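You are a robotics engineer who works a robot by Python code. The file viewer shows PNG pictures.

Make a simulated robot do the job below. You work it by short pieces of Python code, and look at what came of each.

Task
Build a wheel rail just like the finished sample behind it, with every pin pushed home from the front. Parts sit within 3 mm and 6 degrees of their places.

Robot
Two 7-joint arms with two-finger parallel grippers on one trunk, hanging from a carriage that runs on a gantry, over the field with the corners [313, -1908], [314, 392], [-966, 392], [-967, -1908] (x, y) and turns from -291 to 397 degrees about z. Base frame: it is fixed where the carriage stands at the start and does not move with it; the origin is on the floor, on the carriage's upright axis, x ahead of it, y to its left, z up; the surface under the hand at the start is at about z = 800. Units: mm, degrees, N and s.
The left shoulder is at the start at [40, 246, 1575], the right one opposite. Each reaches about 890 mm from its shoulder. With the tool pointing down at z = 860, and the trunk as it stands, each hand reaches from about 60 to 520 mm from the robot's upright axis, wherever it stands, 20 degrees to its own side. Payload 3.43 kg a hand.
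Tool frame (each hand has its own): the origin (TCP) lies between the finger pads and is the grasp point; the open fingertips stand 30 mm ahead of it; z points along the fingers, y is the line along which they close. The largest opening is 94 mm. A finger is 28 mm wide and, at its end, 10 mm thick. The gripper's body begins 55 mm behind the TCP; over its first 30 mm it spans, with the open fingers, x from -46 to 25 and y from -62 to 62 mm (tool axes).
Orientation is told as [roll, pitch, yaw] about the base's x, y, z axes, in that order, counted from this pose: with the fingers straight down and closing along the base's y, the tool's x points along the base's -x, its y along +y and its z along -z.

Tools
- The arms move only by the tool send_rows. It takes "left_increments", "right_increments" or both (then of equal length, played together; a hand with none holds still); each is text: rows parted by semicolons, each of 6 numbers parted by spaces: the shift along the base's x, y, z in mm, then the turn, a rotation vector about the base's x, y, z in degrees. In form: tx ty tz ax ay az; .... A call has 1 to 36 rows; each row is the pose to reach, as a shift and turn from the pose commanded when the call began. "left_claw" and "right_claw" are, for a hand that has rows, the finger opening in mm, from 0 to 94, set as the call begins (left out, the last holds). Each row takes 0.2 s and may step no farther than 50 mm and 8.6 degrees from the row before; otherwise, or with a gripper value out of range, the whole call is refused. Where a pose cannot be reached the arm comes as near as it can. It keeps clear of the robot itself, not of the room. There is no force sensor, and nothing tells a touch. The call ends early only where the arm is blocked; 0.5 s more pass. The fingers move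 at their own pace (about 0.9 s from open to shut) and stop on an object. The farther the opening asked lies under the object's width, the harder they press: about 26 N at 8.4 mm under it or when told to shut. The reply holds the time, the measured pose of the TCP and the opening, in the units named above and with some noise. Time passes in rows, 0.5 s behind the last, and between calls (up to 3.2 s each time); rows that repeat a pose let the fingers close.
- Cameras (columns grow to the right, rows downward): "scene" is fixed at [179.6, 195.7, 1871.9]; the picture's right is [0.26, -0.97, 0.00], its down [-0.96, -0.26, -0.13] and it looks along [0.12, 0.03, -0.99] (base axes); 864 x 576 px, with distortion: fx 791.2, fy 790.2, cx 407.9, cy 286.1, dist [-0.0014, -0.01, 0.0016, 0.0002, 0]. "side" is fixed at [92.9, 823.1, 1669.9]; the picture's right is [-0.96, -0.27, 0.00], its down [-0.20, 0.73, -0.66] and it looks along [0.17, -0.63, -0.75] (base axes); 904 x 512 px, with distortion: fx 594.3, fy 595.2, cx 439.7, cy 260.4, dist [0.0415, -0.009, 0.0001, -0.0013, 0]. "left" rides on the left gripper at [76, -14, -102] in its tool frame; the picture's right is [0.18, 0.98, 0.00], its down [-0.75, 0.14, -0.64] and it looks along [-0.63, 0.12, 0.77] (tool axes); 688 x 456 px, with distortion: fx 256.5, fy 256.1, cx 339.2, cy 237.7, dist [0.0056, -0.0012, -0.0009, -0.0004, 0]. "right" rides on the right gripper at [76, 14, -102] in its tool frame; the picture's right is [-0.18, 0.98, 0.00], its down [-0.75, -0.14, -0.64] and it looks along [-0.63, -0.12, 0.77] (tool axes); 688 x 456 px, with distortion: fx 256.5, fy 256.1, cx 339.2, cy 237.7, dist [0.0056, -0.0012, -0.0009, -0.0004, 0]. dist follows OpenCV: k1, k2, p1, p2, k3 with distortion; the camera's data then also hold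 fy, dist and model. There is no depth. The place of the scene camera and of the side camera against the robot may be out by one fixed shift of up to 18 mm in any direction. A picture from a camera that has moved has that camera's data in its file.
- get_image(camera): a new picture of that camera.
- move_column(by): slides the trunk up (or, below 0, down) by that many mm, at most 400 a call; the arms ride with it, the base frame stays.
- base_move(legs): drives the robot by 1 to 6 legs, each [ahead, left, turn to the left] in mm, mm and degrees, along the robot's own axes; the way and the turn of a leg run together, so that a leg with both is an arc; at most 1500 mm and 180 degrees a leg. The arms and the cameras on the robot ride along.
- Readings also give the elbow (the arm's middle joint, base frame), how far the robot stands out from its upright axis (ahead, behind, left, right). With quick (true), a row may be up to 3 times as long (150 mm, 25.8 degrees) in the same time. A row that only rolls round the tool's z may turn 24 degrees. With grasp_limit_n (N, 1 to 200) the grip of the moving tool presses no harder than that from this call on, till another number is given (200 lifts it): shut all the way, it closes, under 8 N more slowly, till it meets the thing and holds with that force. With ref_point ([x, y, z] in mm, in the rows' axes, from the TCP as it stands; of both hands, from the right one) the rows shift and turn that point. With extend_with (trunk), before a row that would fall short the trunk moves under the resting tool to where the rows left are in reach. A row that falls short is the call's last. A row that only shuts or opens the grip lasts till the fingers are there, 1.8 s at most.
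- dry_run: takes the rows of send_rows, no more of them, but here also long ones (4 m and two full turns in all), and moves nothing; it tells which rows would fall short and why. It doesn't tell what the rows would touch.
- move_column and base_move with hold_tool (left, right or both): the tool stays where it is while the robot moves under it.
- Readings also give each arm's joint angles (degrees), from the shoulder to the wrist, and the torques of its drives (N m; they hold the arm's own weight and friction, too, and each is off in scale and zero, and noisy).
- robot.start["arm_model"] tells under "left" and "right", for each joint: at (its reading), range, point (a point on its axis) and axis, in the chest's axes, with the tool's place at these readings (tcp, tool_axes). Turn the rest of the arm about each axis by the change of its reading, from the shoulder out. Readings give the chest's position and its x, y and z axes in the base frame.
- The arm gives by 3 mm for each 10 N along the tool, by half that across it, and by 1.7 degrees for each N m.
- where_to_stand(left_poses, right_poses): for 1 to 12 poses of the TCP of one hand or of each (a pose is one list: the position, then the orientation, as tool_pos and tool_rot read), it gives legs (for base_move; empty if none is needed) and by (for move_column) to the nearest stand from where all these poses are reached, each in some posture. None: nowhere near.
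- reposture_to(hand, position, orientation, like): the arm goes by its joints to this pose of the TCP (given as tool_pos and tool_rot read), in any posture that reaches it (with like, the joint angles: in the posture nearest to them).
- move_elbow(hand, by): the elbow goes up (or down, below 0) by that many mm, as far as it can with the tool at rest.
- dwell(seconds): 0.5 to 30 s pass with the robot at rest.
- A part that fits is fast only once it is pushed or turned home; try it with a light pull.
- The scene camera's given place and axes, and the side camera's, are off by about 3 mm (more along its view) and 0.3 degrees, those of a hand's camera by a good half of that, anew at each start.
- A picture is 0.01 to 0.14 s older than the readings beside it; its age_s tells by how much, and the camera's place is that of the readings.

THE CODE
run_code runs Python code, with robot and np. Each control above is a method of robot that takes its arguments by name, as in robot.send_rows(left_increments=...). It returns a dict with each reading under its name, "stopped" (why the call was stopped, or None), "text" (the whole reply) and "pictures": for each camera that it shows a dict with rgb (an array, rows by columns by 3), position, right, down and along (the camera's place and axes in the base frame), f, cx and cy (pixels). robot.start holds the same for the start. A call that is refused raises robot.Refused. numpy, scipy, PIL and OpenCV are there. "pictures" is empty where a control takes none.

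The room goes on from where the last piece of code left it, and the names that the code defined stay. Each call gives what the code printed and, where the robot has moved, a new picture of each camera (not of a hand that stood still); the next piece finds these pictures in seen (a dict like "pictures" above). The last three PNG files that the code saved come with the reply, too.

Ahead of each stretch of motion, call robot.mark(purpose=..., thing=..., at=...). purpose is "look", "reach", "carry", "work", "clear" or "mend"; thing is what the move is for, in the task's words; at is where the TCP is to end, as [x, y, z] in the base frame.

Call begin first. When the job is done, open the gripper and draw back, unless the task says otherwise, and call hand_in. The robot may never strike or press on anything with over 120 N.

Request:
begin()

```text
The code runs in /workdir/runs/start0.
time: 0.0
left_tool_pos: [191.5, 616.7, 1079.4]
left_tool_rot: [0.0, 0.0, -0.2]
left_width: 94.0
left_joint angles: [0.2, 1.5, 67.1, 98.5, 2.2, -99.9, -69.2]
left_joint torques: [4.07, 11.07, 0.14, 8.35, -0.02, 0.02, -0.08]
left_elbow: [53.8, 284.0, 1238.0]
right_tool_pos: [463.1, -7.5, 1146.2]
right_tool_rot: [0.0, 0.0, -0.1]
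right_width: 94.0
right_joint angles: [16.1, -7.2, -31.0, 89.6, 7.8, -107.1, 24.3]
right_joint torques: [13.35, -7.08, 0.25, 8.6, 0.21, 0.05, 0.11]
right_elbow: [158.1, -188.0, 1259.1]
trunk travel left (down, up): [-728.0, 53.0]
robot x, y, heading: [3.0, 2.1, -0.0]
stands out: [514.0, 94.0, 679.0, 310.0]
chest position: [-0.4, -0.3, 1574.9]
chest axes: [[1.0, 0.0, 0.0], [0.0, 1.0, 0.0], [0.0, 0.0, 1.0]]
at 0 s; pictures: scene, right, left, side
```

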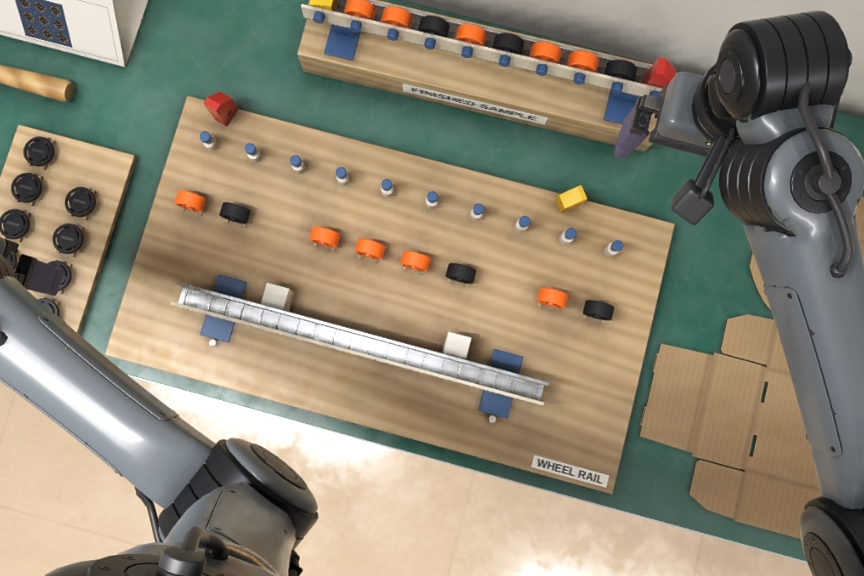

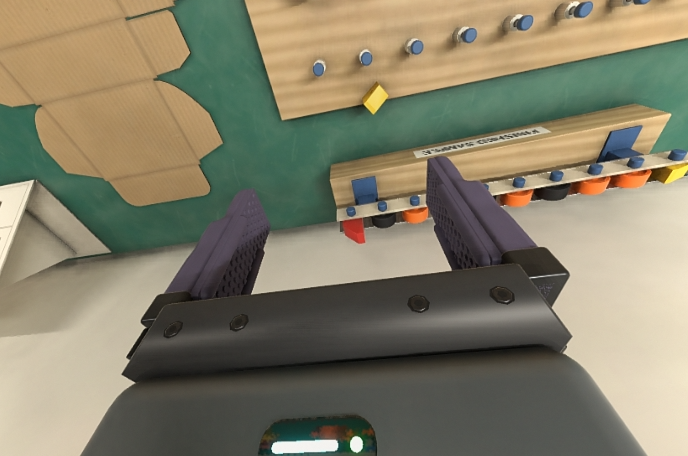

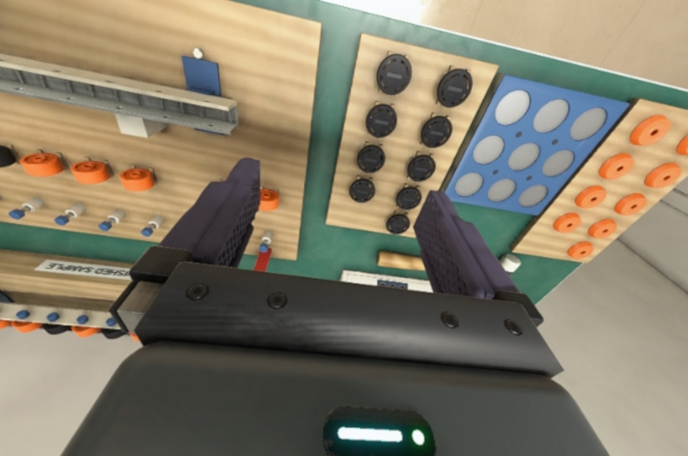

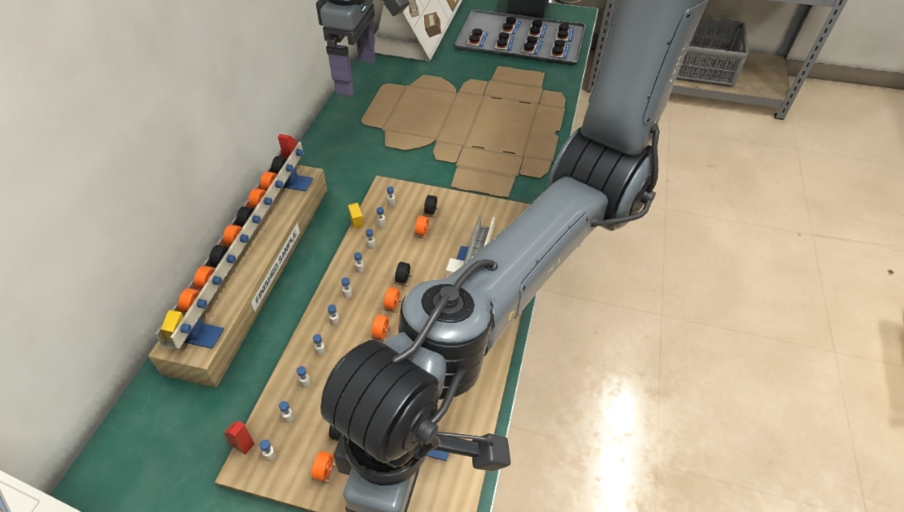

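```python
import cv2, json
from PIL import Image
print(robot.start.keys())
for k,v in robot.start.items():
    if k not in ('pictures','text'): print(k, v)
P0=robot.start['pictures']
for k,v in P0.items():
    print(k,{a:(b if a!='rgb' else b.shape) for a,b in v.items()})
def crop(img,x0,y0,x1,y1,s,name):
    c=img[y0:y1,x0:x1]
    c=cv2.resize(c,None,fx=s,fy=s,interpolation=cv2.INTER_CUBIC)
    Image.fromarray(c).save(name)
crop(P0['scene']['rgb'],280,0,700,160,3.5,'a.png')
crop(P0['scene']['rgb'],150,240,570,440,3.5,'b.png')
crop(P0['scene']['rgb'],160,80,660,340,3,'c.png')
```

```text
dict_keys(['stopped', 'text', 'time', 'left_tool_pos', 'left_tool_rot', 'left_width', 'left_joint angles', 'left_joint torques', 'left_elbow', 'right_tool_pos', 'right_tool_rot', 'right_width', 'right_joint angles', 'right_joint torques', 'right_elbow', 'trunk travel left (down, up)', 'robot x, y, heading', 'stands out', 'chest position', 'chest axes', 'pictures', 'arm_model'])
stopped None
time 0.0
left_tool_pos [191.5, 616.7, 1079.4]
left_tool_rot [0.0, 0.0, -0.2]
left_width 94.0
left_joint angles [0.2, 1.5, 67.1, 98.5, 2.2, -99.9, -69.2]
left_joint torques [4.07, 11.07, 0.14, 8.35, -0.02, 0.02, -0.08]
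left_elbow [53.8, 284.0, 1238.0]
right_tool_pos [463.1, -7.5, 1146.2]
right_tool_rot [0.0, 0.0, -0.1]
right_width 94.0
right_joint angles [16.1, -7.2, -31.0, 89.6, 7.8, -107.1, 24.3]
right_joint torques [13.35, -7.08, 0.25, 8.6, 0.21, 0.05, 0.11]
right_elbow [158.1, -188.0, 1259.1]
trunk travel left (down, up) [-728.0, 53.0]
robot x, y, heading [3.0, 2.1, -0.0]
stands out [514.0, 94.0, 679.0, 310.0]
chest position [-0.4, -0.3, 1574.9]
chest axes [[1.0, 0.0, 0.0], [0.0, 1.0, 0.0], [0.0, 0.0, 1.0]]
arm_model {'left': {'at': [0.22, 1.48, 67.08, 98.49, 2.18, -99.93, -69.23], 'range': [[-66.0, 170.0], [-23.0, 147.0], [-147.0, 147.0], [2.0, 144.0], [-84.0, 84.0], [-115.0, 115.0], [-172.0, 172.0]], 'point': [[40.0, 173.2, 0.0], [40.0, 246.2, 0.0], [40.4, 248.8, -101.6], [53.4, 283.7, -337.9], [164.2, 545.4, -319.9], [191.5, 617.4, -306.4], [191.5, 617.4, -361.4]], 'axis': [[0.0, -1.0, 0.0], [1.0, 0.0, 0.0038], [-0.0038, -0.0257, 0.9997], [0.9211, -0.3894, -0.0066], [-0.0612, -0.1613, 0.985], [0.935, -0.3546, 0.0], [0.0, -0.0001, 1.0]], 'slides': [False, False, False, False, False, False, False], 'tcp': [191.5, 617.4, -496.4], 'tool_axes': [[-1.0, 0.0001, 0.0], [0.0001, 1.0, 0.0001], [0.0, 0.0001, -1.0]]}, 'right': {'at': [16.06, -7.18, -31.04, 89.55, 7.76, -107.11, 24.29], 'range': [[-66.0, 170.0], [-23.0, 147.0], [-147.0, 147.0], [2.0, 144.0], [-84.0, 84.0], [-115.0, 115.0], [-172.0, 172.0]], 'point': [[40.0, -173.2, 0.0], [40.0, -246.2, 0.0], [67.9, -233.5, -96.9], [158.2, -187.8, -313.6], [395.2, -39.0, -261.0], [463.3, -8.2, -238.0], [463.3, -8.2, -293.0]], 'axis': [[0.0, -1.0, 0.0], [-0.961, 0.0, -0.2767], [0.2745, 0.125, -0.9534], [0.5252, -0.8501, 0.0397], [0.2682, 0.121, -0.9557], [0.4113, -0.9115, 0.0], [0.0001, 0.0, -1.0]], 'slides': [False, False, False, False, False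, False, False], 'tcp': [463.3, -8.2, -428.0], 'tool_axes': [[-1.0, 0.0, -0.0001], [0.0, 1.0, 0.0], [0.0001, 0.0, -1.0]]}}
scene {'position': array([ 179.6,  195.7, 1871.9]), 'right': array([ 0.2583, -0.9661,  0.    ]), 'down': array([-0.9584, -0.2562, -0.126 ]), 'along': array([ 0.1217,  0.0325, -0.992 ]), 'f': 791.2, 'cx': 407.9, 'cy': 286.1, 'fy': 790.2, 'dist': array([-0.0014, -0.01  ,  0.0016,  0.0002,  0.    ]), 'model': 'radial', 'age_s': 0.063, 'rgb': (576, 864, 3)}
right {'position': array([ 385.6,    6.7, 1250. ]), 'right': array([ 1.830e-01,  9.831e-01, -3.000e-04]), 'down': array([ 0.7531, -0.1401,  0.6428]), 'along': array([ 0.6319, -0.1178, -0.7661]), 'f': 256.5, 'cx': 339.2, 'cy': 237.7, 'fy': 256.1, 'dist': array([ 0.0056, -0.0012, -0.0009, -0.0004,  0.    ]), 'model': 'radial', 'age_s': 0.033, 'rgb': (456, 688, 3)}
left {'position': array([ 115.6,  604.7, 1182.1]), 'right': array([-0.1823,  0.9832,  0.    ]), 'down': array([0.7532, 0.1397, 0.6428]), 'along': array([ 0.6321,  0.1172, -0.7661]), 'f': 256.5, 'cx': 339.2, 'cy': 237.7, 'fy': 256.1, 'dist': array([ 0.0056, -0.0012, -0.0009, -0.0004,  0.    ]), 'model': 'radial', 'age_s': 0.043, 'rgb': (456, 688, 3)}
side {'position': array([  92.9,  823.1, 1669.9]), 'right': array([-0.964 , -0.2659,  0.    ]), 'down': array([-0.2007,  0.7275, -0.6561]), 'along': array([ 0.1744, -0.6324, -0.7547]), 'f': 594.3, 'cx': 439.7, 'cy': 260.4, 'fy': 595.2, 'dist': array([ 0.0415, -0.009 ,  0.0001, -0.0013,  0.    ]), 'model': 'radial', 'age_s': 0.075, 'rgb': (512, 904, 3)}
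at 0 s; pictures: a.png, b.png, c.png
```

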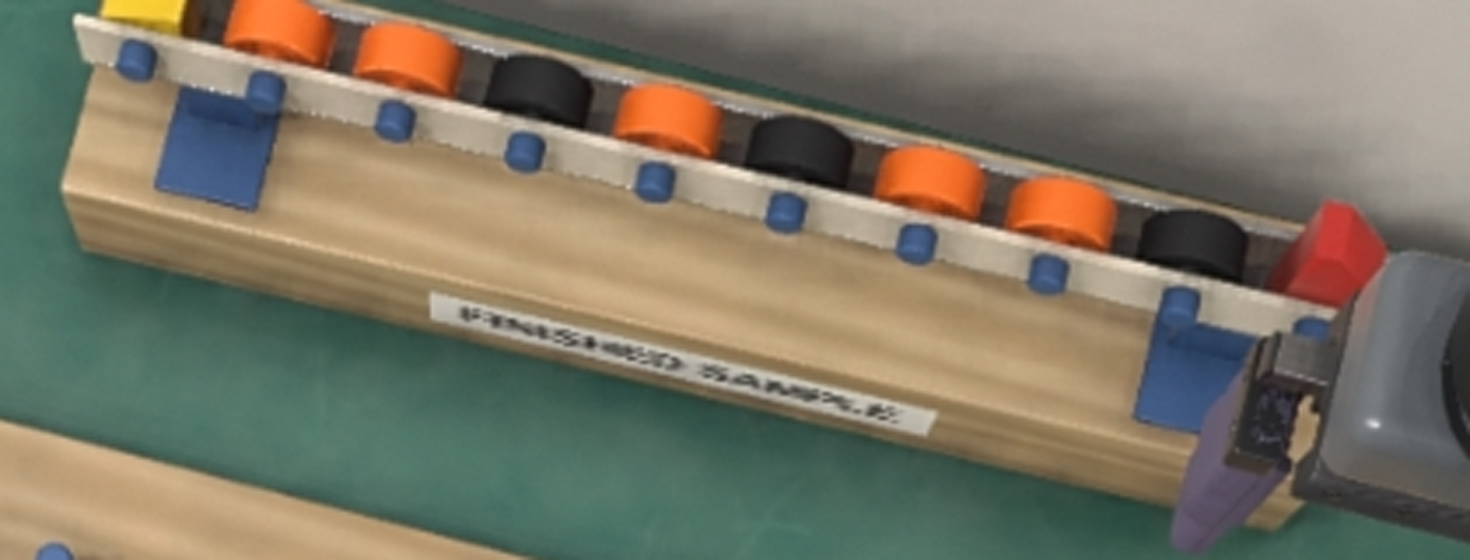

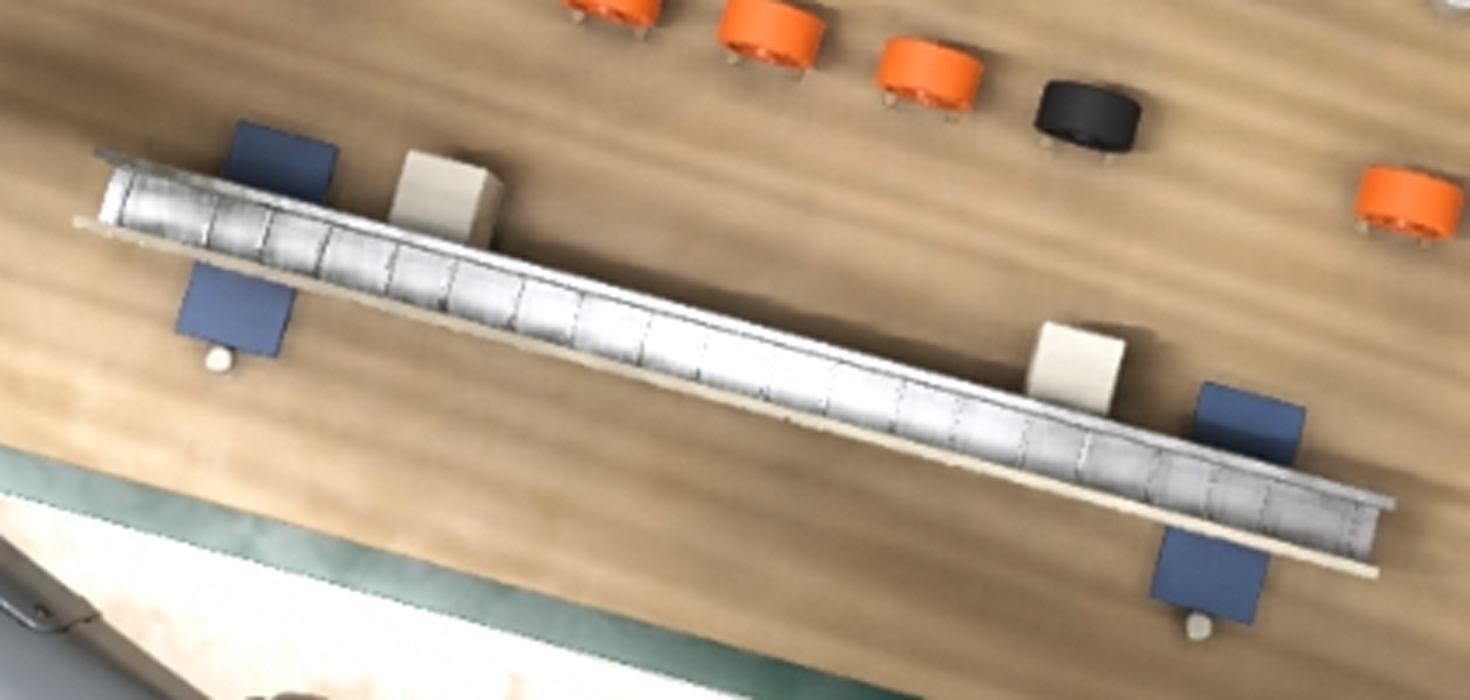

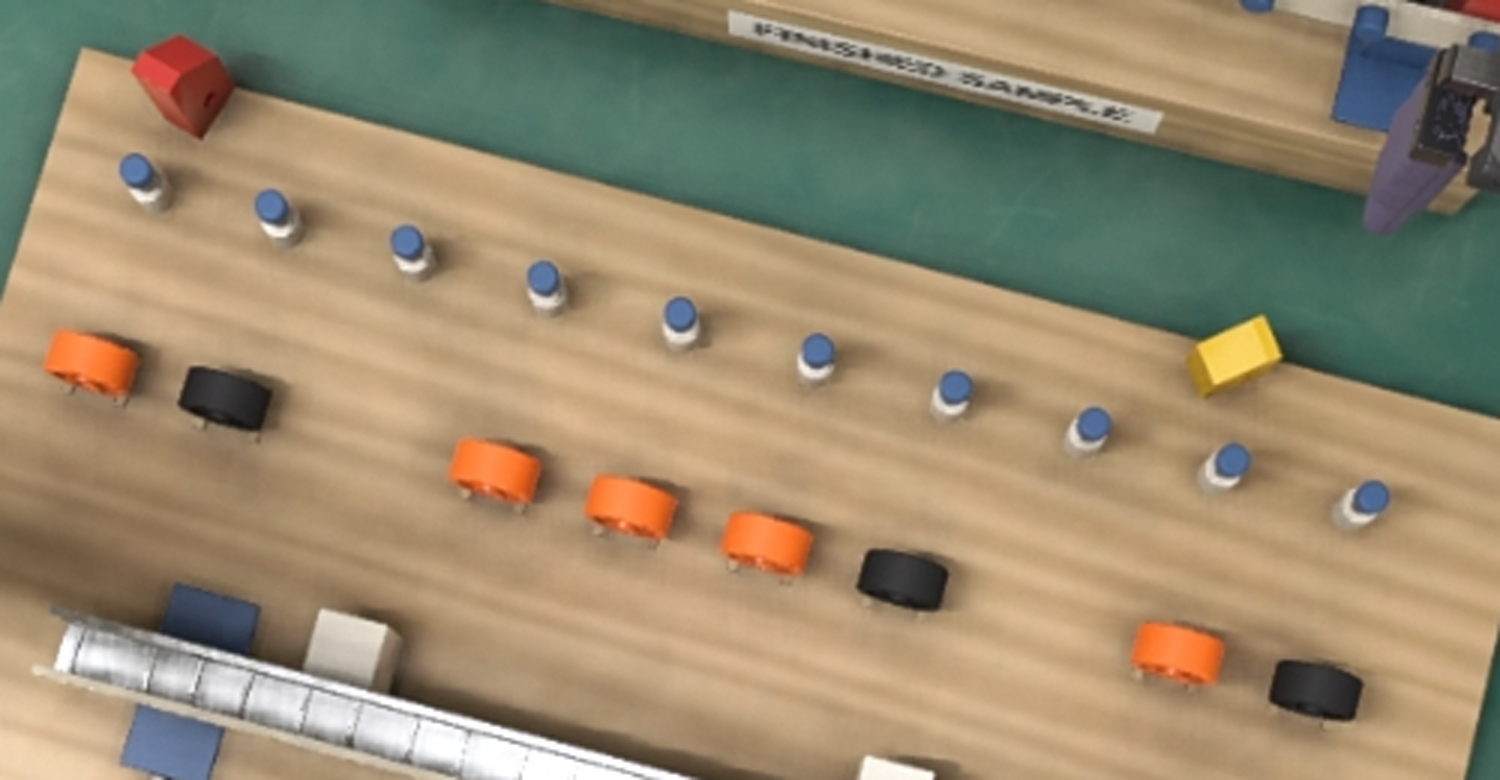

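```python
crop(P0['side']['rgb'],130,110,400,400,4,'a.png')
crop(P0['left']['rgb'],0,30,330,350,4,'b.png')
crop(P0['right']['rgb'],280,0,688,260,3.5,'c.png')
```

```text
at 0 s; pictures: a.png, b.png, c.png
```

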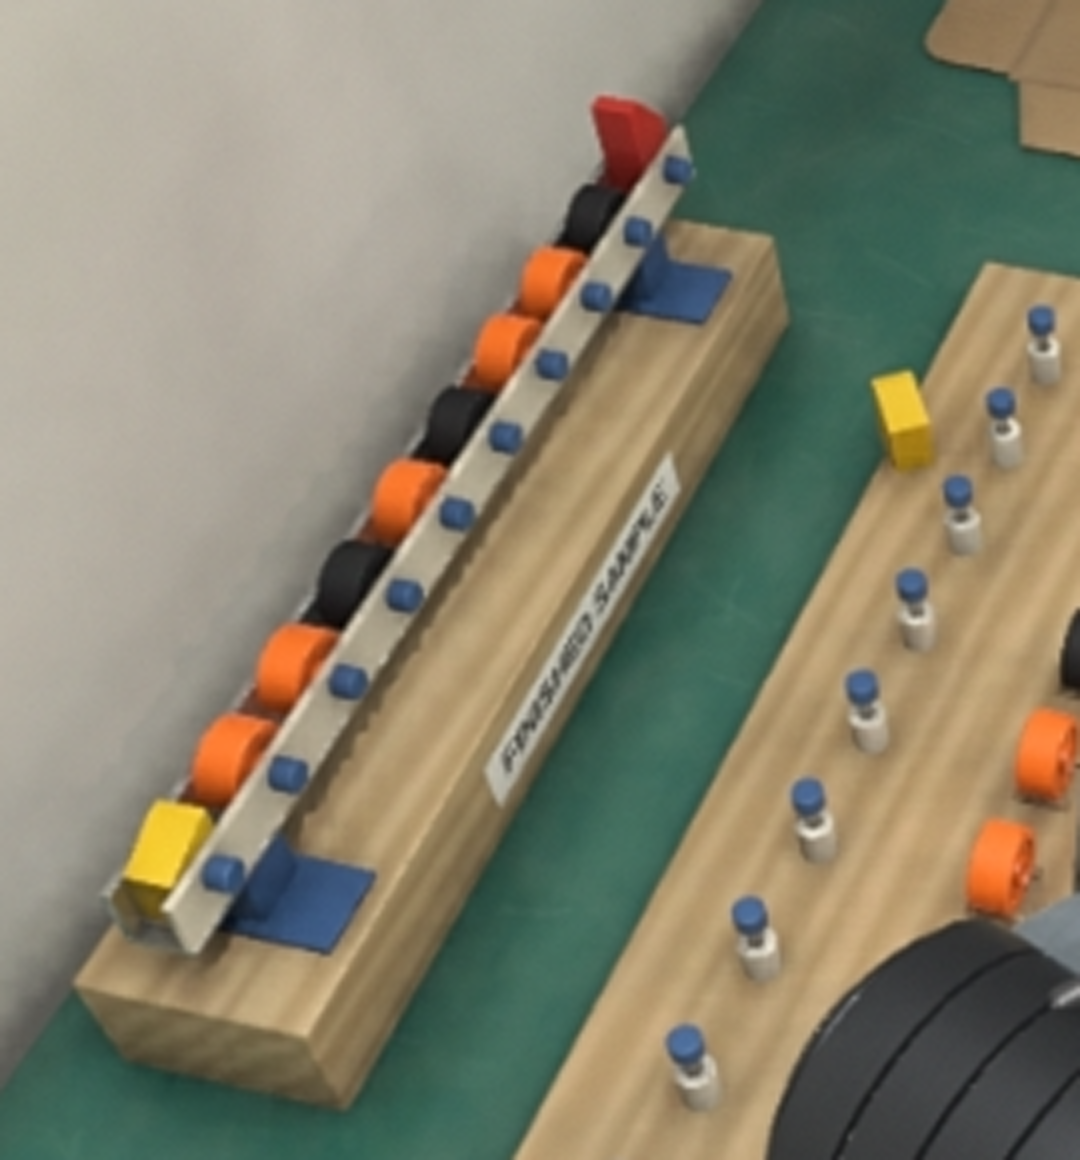

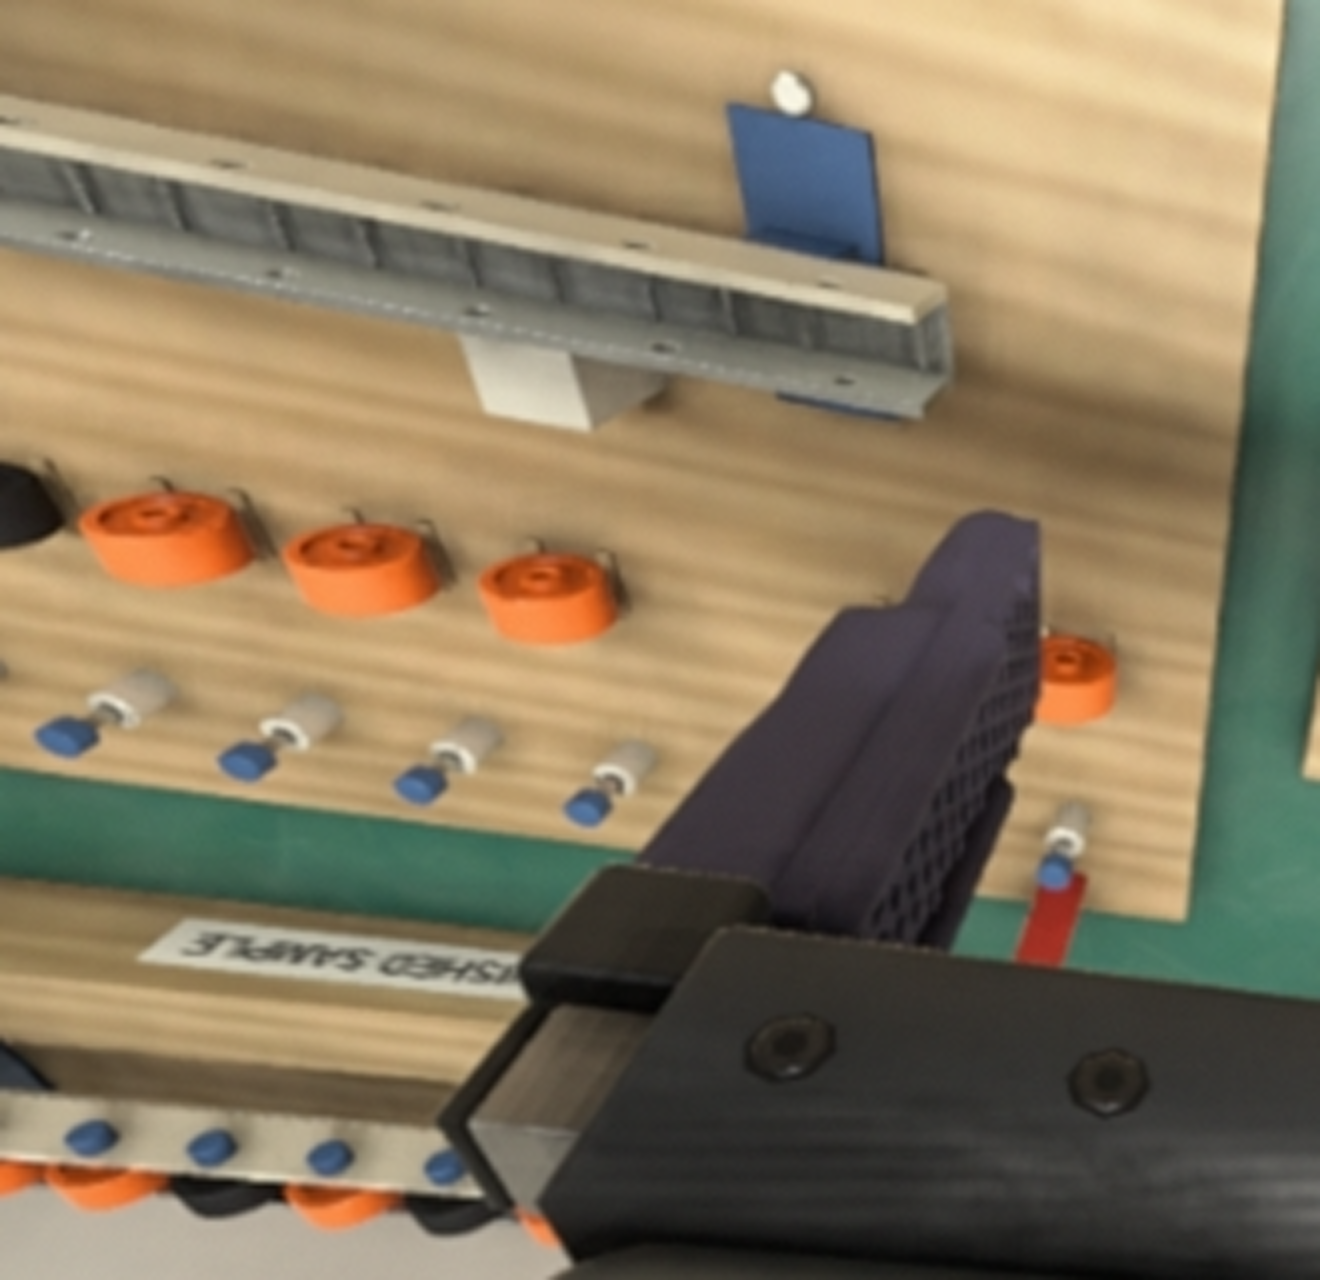

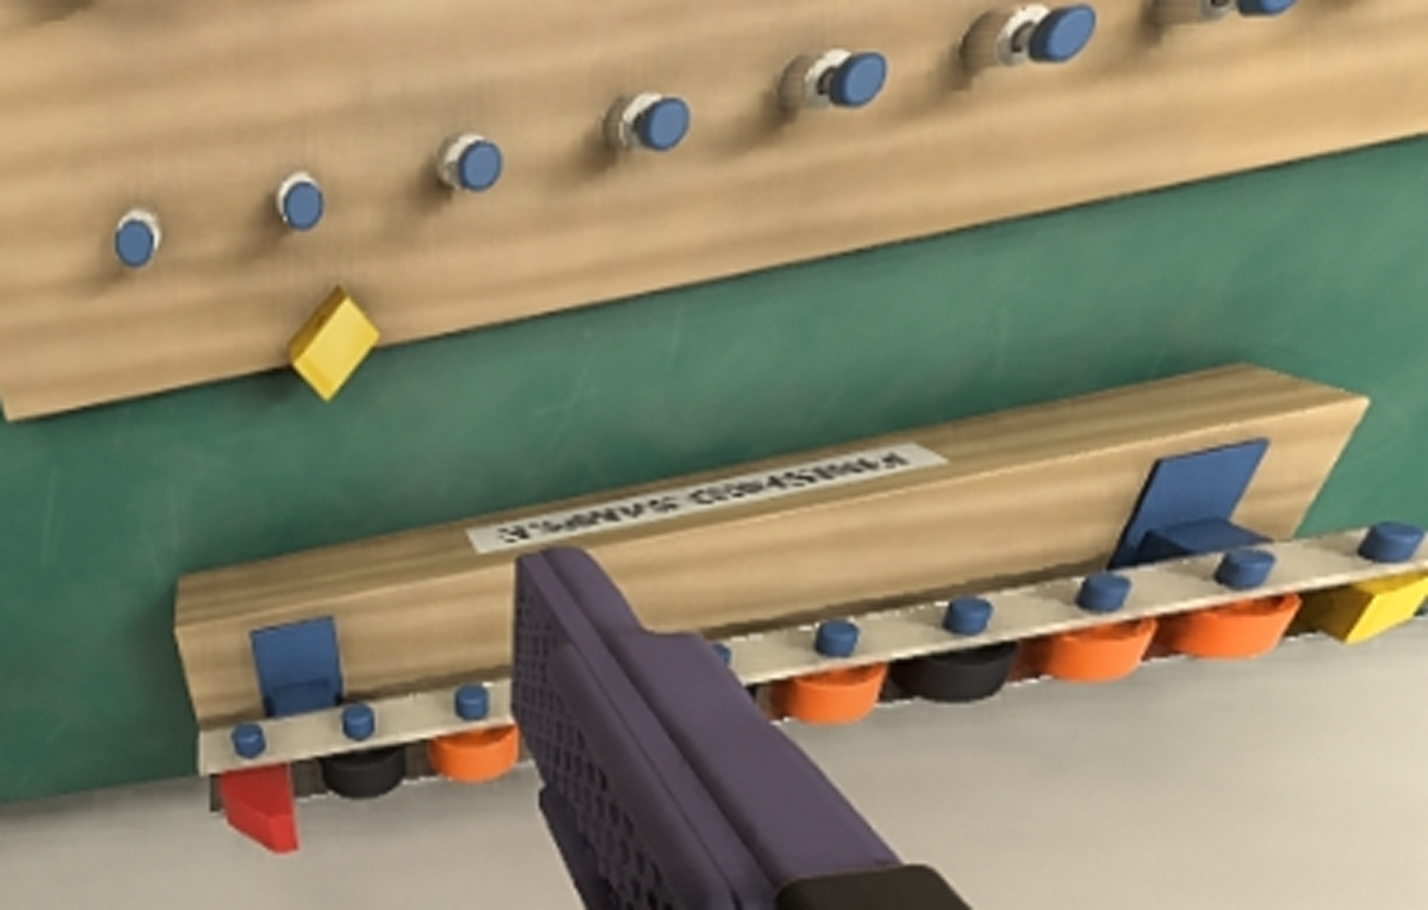

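```python
np.set_printoptions(precision=1,suppress=True,linewidth=160)
def camK(c): return np.array([[c['f'],0,c['cx']],[0,c['fy'],c['cy']],[0,0,1.]])
def camR(c): return np.array([c['right'],c['down'],c['along']],float)
def proj(c,X):
    X=np.atleast_2d(np.array(X,float))
    Xc=(X-np.array(c['position']))@camR(c).T
    p,_=cv2.projectPoints(Xc.reshape(-1,1,3),np.zeros(3),np.zeros(3),camK(c),np.array(c['dist'],float))
    return p.reshape(-1,2)
def ray(c,uv):
    p=cv2.undistortPoints(np.array(uv,float).reshape(-1,1,2),camK(c),np.array(c['dist'],float)).reshape(2)
    d=camR(c).T@np.array([p[0],p[1],1.]); return np.array(c['position'],float),d/np.linalg.norm(d)
def onz(c,uv,z):
    o,d=ray(c,uv); return o+d*(z-o[2])/d[2]
def onplane(c,uv,p0,n):
    o,d=ray(c,uv); n=np.array(n,float); return o+d*((np.array(p0)-o)@n)/(d@n)
def tri(obs):
    A=np.zeros((3,3));b=np.zeros(3);rs=[]
    for c,uv in obs:
        o,d=ray(c,uv); M=np.eye(3)-np.outer(d,d); A+=M;b+=M@o; rs.append((o,M))
    X=np.linalg.solve(A,b)
    return X,np.array([np.linalg.norm(M@(X-o)) for o,M in rs])
def blobs(img,kind,minA=15):
    h=cv2.cvtColor(img,cv2.COLOR_RGB2HSV).astype(int)
    H,S,V=h[...,0],h[...,1],h[...,2]
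    if kind=='blue': m=(H>100)&(H<118)&(S>90)&(V>50)
    if kind=='orange': m=(H>4)&(H<16)&(S>170)&(V>130)
    if kind=='yellow': m=(H>18)&(H<32)&(S>160)&(V>100)
    if kind=='red': m=((H<4)|(H>172))&(S>140)&(V>60)
    n,l,st,ce=cv2.connectedComponentsWithStats(m.astype(np.uint8))
    return [(ce[i],st[i]) for i in range(1,n) if st[i,4]>=minA]
for k in P0:
    print(k)
    for c,s in blobs(P0[k]['rgb'],'blue'): 
        if s[4]<400: print('  ',c,s)
```

```text
scene
   [45.4  3.2] [40  0 10  8 26]
   [20.5  8.8] [19  6  5  6 17]
   [30.8  9.1] [28  7  6  5 18]
   [36.1 13.7] [34 11  6  7 18]
   [46.4 12.8] [44 10  5  6 20]
   [318.6  16.8] [314  12  10  10  69]
   [51.2 17.7] [49 15  6  7 18]
   [61.3 17.9] [59 16  5  5 16]
   [34.9 22.6] [32 20  6  6 19]
   [39.7 27.2] [38 25  5  6 16]
   [50.2 26.4] [48 24  5  6 16]
   [392.4  34. ] [388  30  10   9  70]
   [429.5  42.9] [425  39  10   9  71]
   [466.9  51.6] [463  47   9  10  72]
   [504.1  60.2] [500  56   9   9  73]
   [541.4  69. ] [537  65  10   9  71]
   [578.9  78. ] [575  74   9   9  72]
   [654.5  93.4] [651  92   8   4  28]
   [204.9 136.8] [201 133   9   9  58]
   [249.9 148.4] [246 145   9   8  59]
   [295.4 160.4] [292 157   8   8  54]
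   [340.7 172.2] [337 169   8   8  54]
   [386.4 184.4] [383 181   8   8  55]
   [432.3 196.5] [429 193   8   8  56]
   [478.  208.7] [474 205   9   9  61]
   [524.1 221. ] [520 217   9   9  62]
   [570.3 233.1] [566 229  10   9  63]
   [617.  245.5] [613 241   9   9  62]
   [230.8 289. ] [218 283  24  14 148]
   [506.9 360.1] [494 351  27  20 343]
right
   [642.7   0.8] [639   0   9   3  21]
   [584.1   9.8] [578   4  13  12  94]
   [524.8  23. ] [520  18  11  11  79]
   [468.6  35.7] [465  31   9  10  42]
   [417.2  47.4] [413  43   8   9  37]
   [365.9  58.5] [362  54   8  10  59]
   [318.2  69.1] [315  65   8   9  61]
   [678.6 153.9] [673 150  13  10  89]
   [637.  161.8] [632 159  11   7  60]
   [595.9 168.6] [591 165  11   8  64]
   [556.6 175.5] [552 172  10   8  65]
   [519.1 181.8] [515 179   9   7  55]
   [414.3 200.1] [411 197   7   7  42]
   [381.9 205.7] [379 202   7   8  48]
   [350.8 211. ] [348 208   7   7  42]
left
   [ 15.9 214. ] [ 11 211  11   7  55]
   [ 60.9 220.3] [ 56 218  10   6  46]
   [104.4 226.2] [100 224   9   6  40]
   [146.2 231.9] [143 229   7   6  32]
   [263.4 247.4] [261 245   6   6  28]
   [ 22.2 314.3] [ 18 312   9   6  42]
   [ 52.5 316.8] [ 48 314   9   7  44]
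   [ 81.8 319.1] [ 78 316   8   7  38]
   [110.6 321.6] [107 319   8   6  34]
side
   [299.3 152.2] [297 150   6   5  23]
   [289.1 167.6] [287 165   5   6  25]
   [298.2 181.5] [288 170  23  20 263]
   [278.6 183.9] [276 182   6   5  25]
   [389.7 189.7] [388 188   4   5  15]
   [267.5 201. ] [265 199   6   5  26]
   [379.8 210. ] [378 208   5   5  19]
   [255.7 219. ] [253 217   6   5  28]
   [369.  232.1] [367 230   5   6  22]
   [243.6 238.2] [241 236   6   6  30]
   [462.3 252.9] [458 247   9  13  74]
   [357.3 255.7] [355 253   5   6  24]
   [230.5 258.4] [228 256   7   6  34]
   [216.6 280. ] [213 277   8   7  41]
   [345.  281.3] [343 279   5   6  28]
   [201.5 303.2] [198 300   8   7  48]
   [331.5 308.7] [329 306   6   7  34]
   [316.8 338.3] [314 335   6   7  33]
   [301.1 370.8] [298 367   7   8  44]
   [283.5 405.9] [280 402   8   9  51]
   [264.5 444.9] [261 441   8   9  60]
   [438.2 454.1] [429 451  18   8  97]
at 0 s; pictures: none, as the robot has not moved
```

```python
S,SD,L0,R0=P0['scene'],P0['side'],P0['left'],P0['right']
sc=[(204.9,136.8),(249.9,148.4),(295.4,160.4),(340.7,172.2),(386.4,184.4),(432.3,196.5),(478,208.7),(524.1,221),(570.3,233.1),(617,245.5)]
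sd=[(264.5,444.9),(283.5,405.9),(301.1,370.8),(316.8,338.3),(331.5,308.7),(345,281.3),(357.3,255.7),(369,232.1),(379.8,210),(389.7,189.7)]
lf={0:(263.4,247.4),2:(146.2,231.9),3:(104.4,226.2),4:(60.9,220.3),5:(15.9,214)}
rt={9:(318.2,69.1),8:(365.9,58.5),7:(417,47),6:(468.6,35.5),5:(524.8,23),4:(584.1,9.8)}
for i in range(10):
    print(i,'sc+sd',*tri([(S,sc[i]),(SD,sd[i])]),end=' | ')
    if i in lf: print('sc+L',*tri([(S,sc[i]),(L0,lf[i])]),end=' | ')
    if i in rt: print('sc+R',*tri([(S,sc[i]),(R0,rt[i])]),end=' | ')
    if i in rt and i in lf: print('L+R',*tri([(L0,lf[i]),(R0,rt[i])]),end=' | ')
    print()
ssc=[(318.6,16.8),(355.5,25.5),(392.4,34),(429.5,42.9),(466.9,51.6),(504.1,60.2),(541.4,69),(578.9,78),(617,86.5)]
ssd=[(185.5,328.2),(201.5,303.2),(216.6,280),(230.5,258.4),(243.6,238.2),(255.7,219),(267.5,201),(278.6,183.9),(289.1,167.6),(299.3,152.2)]
for i in range(9): print(i,*tri([(S,ssc[i]),(SD,ssd[i])]))
print('board corners')
print(tri([(S,(187.5,96)),(SD,(216,483))]),tri([(S,(674,223)),(SD,(377,176))]))
print(tri([(S,(187.5,96)),(L0,(297,259.5))]),tri([(S,(674,223)),(R0,(282,120))]))
```

```text
0 sc+sd [428.4 541.3 855.6] [0.3 0.3] | sc+L [423.6 535.1 865.5] [3.2 3.2] | 
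1 sc+sd [428.7 479.  855.5] [0.4 0.4] | 
2 sc+sd [428.9 416.6 853.9] [0.4 0.4] | sc+L [398.8 392.7 909.4] [18.9 18.9] | 
3 sc+sd [429.1 354.3 853.8] [0.7 0.7] | sc+L [400.2 336.3 906.2] [17.5 17.5] | 
4 sc+sd [429.1 291.7 852.7] [0.8 0.8] | sc+L [401.7 278.9 902.9] [15.9 15.9] | sc+R [429.3 292.1 845.1] [0.9 0.9] | L+R [414.1 255.7 886. ] [11.3 11.3] | 
5 sc+sd [429.3 229.1 851.7] [0.9 0.9] | sc+L [403.2 220.7 899.4] [14.7 14.7] | sc+R [429.7 228.9 841.6] [1.2 1.2] | L+R [414.  198.7 885. ] [11.1 11.1] | 
6 sc+sd [429.3 166.8 851.9] [1.3 1.3] | sc+R [430.3 165.6 836.1] [1.5 1.5] | 
7 sc+sd [429.2 104.2 851.2] [1.4 1.4] | sc+R [430.1 101.9 835.4] [1.6 1.6] | 
8 sc+sd [429.2  41.7 851. ] [1.4 1.4] | sc+R [431.6  36.6 826.8] [2.4 2.4] | 
9 sc+sd [429.8 -21.7 848.8] [1.7 1.7] | sc+R [431.5 -28.9 826.7] [2.9 2.9] | 
0 [601.4 426.1 917.9] [0.2 0.2]
1 [602.5 377.7 917.9] [0.1 0.1]
2 [603.7 329.4 917.8] [0.1 0.1]
3 [605.  281.1 917.1] [0.4 0.4]
4 [606.6 232.4 915.9] [0.5 0.5]
5 [608.1 184.2 915.6] [0.7 0.7]
6 [609.1 135.7 915.1] [0.7 0.7]
7 [610.1  87.1 914.7] [0.8 0.8]
8 [611.7  38.  914.2] [0.6 0.6]
board corners
(array([487.8, 595.8, 813.2]), array([0.9, 0.9])) (array([489.4, -99.3, 807. ]), array([0.3, 0.3]))
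(array([484.3, 590.1, 823.1]), array([2.5, 2.5])) (array([ 495. , -109.5,  783.2]), array([3.7, 3.7]))
at 0 s; pictures: none, as the robot has not moved
```

```python
lf={0:(263.4,247.4),3:(146.2,231.9),4:(104.4,226.2),5:(60.9,220.3),6:(15.9,214)}
for i in range(10):
    if i in lf: print(i,'sc+L',*tri([(S,sc[i]),(L0,lf[i])]),end=' | ')
    if i in rt and i in lf: print('L+R',*tri([(L0,lf[i]),(R0,rt[i])]),end=' | ')
    print()
def gcrop(img,x0,y0,x1,y1,s,name=None,step=10,pts=None,gain=1.0,lines=None):
    c=img[y0:y1,x0:x1]
    if gain!=1: c=np.clip(255*(c/255.)**(1/gain),0,255).astype(np.uint8)
    c=cv2.resize(c,None,fx=s,fy=s,interpolation=cv2.INTER_CUBIC).copy()
    f=lambda u,v:(int(round((u-x0+.5)*s-.5)),int(round((v-y0+.5)*s-.5)))
    if step:
        for u in range((x0//step+1)*step,x1,step):
            a=f(u,y0)[0]; cv2.line(c,(a,0),(a,8),(255,255,0),1); cv2.putText(c,str(u),(a-12,20),0,.38,(255,255,0),1)
        for v in range((y0//step+1)*step,y1,step):
            a=f(x0,v)[1]; cv2.line(c,(0,a),(8,a),(255,255,0),1); cv2.putText(c,str(v),(10,a+4),0,.38,(255,255,0),1)
    if pts is not None:
        for u,v in pts: cv2.drawMarker(c,f(u,v),(0,255,0),cv2.MARKER_CROSS,9,1)
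    if lines is not None:
        for ln in lines:
            for a,b in zip(ln[:-1],ln[1:]): cv2.line(c,f(*a),f(*b),(0,255,0),1,cv2.LINE_AA)
    if name: Image.fromarray(c).save(name)
    return c
gcrop(S['rgb'],165,262,305,355,10,'a.png')
gcrop(S['rgb'],425,322,565,430,10,'b.png')
gcrop(L0['rgb'],110,40,250,145,10,'c.png');
```

```text
0 sc+L [423.6 535.1 865.5] [3.2 3.2] | 


3 sc+L [424.3 351.4 863.9] [2. 2.] | 
4 sc+L [424.6 289.8 862.8] [1.4 1.4] | L+R [427.8 283.7 857.1] [0.7 0.7] | 
5 sc+L [424.9 228.  861.9] [1.1 1.1] | L+R [428.  221.1 856.3] [1.1 1.1] | 
6 sc+L [425.  166.4 861. ] [0.8 0.8] | L+R [428.1 158.4 855.3] [1.4 1.4] |
at 0 s; pictures: a.png, b.png, c.png
```

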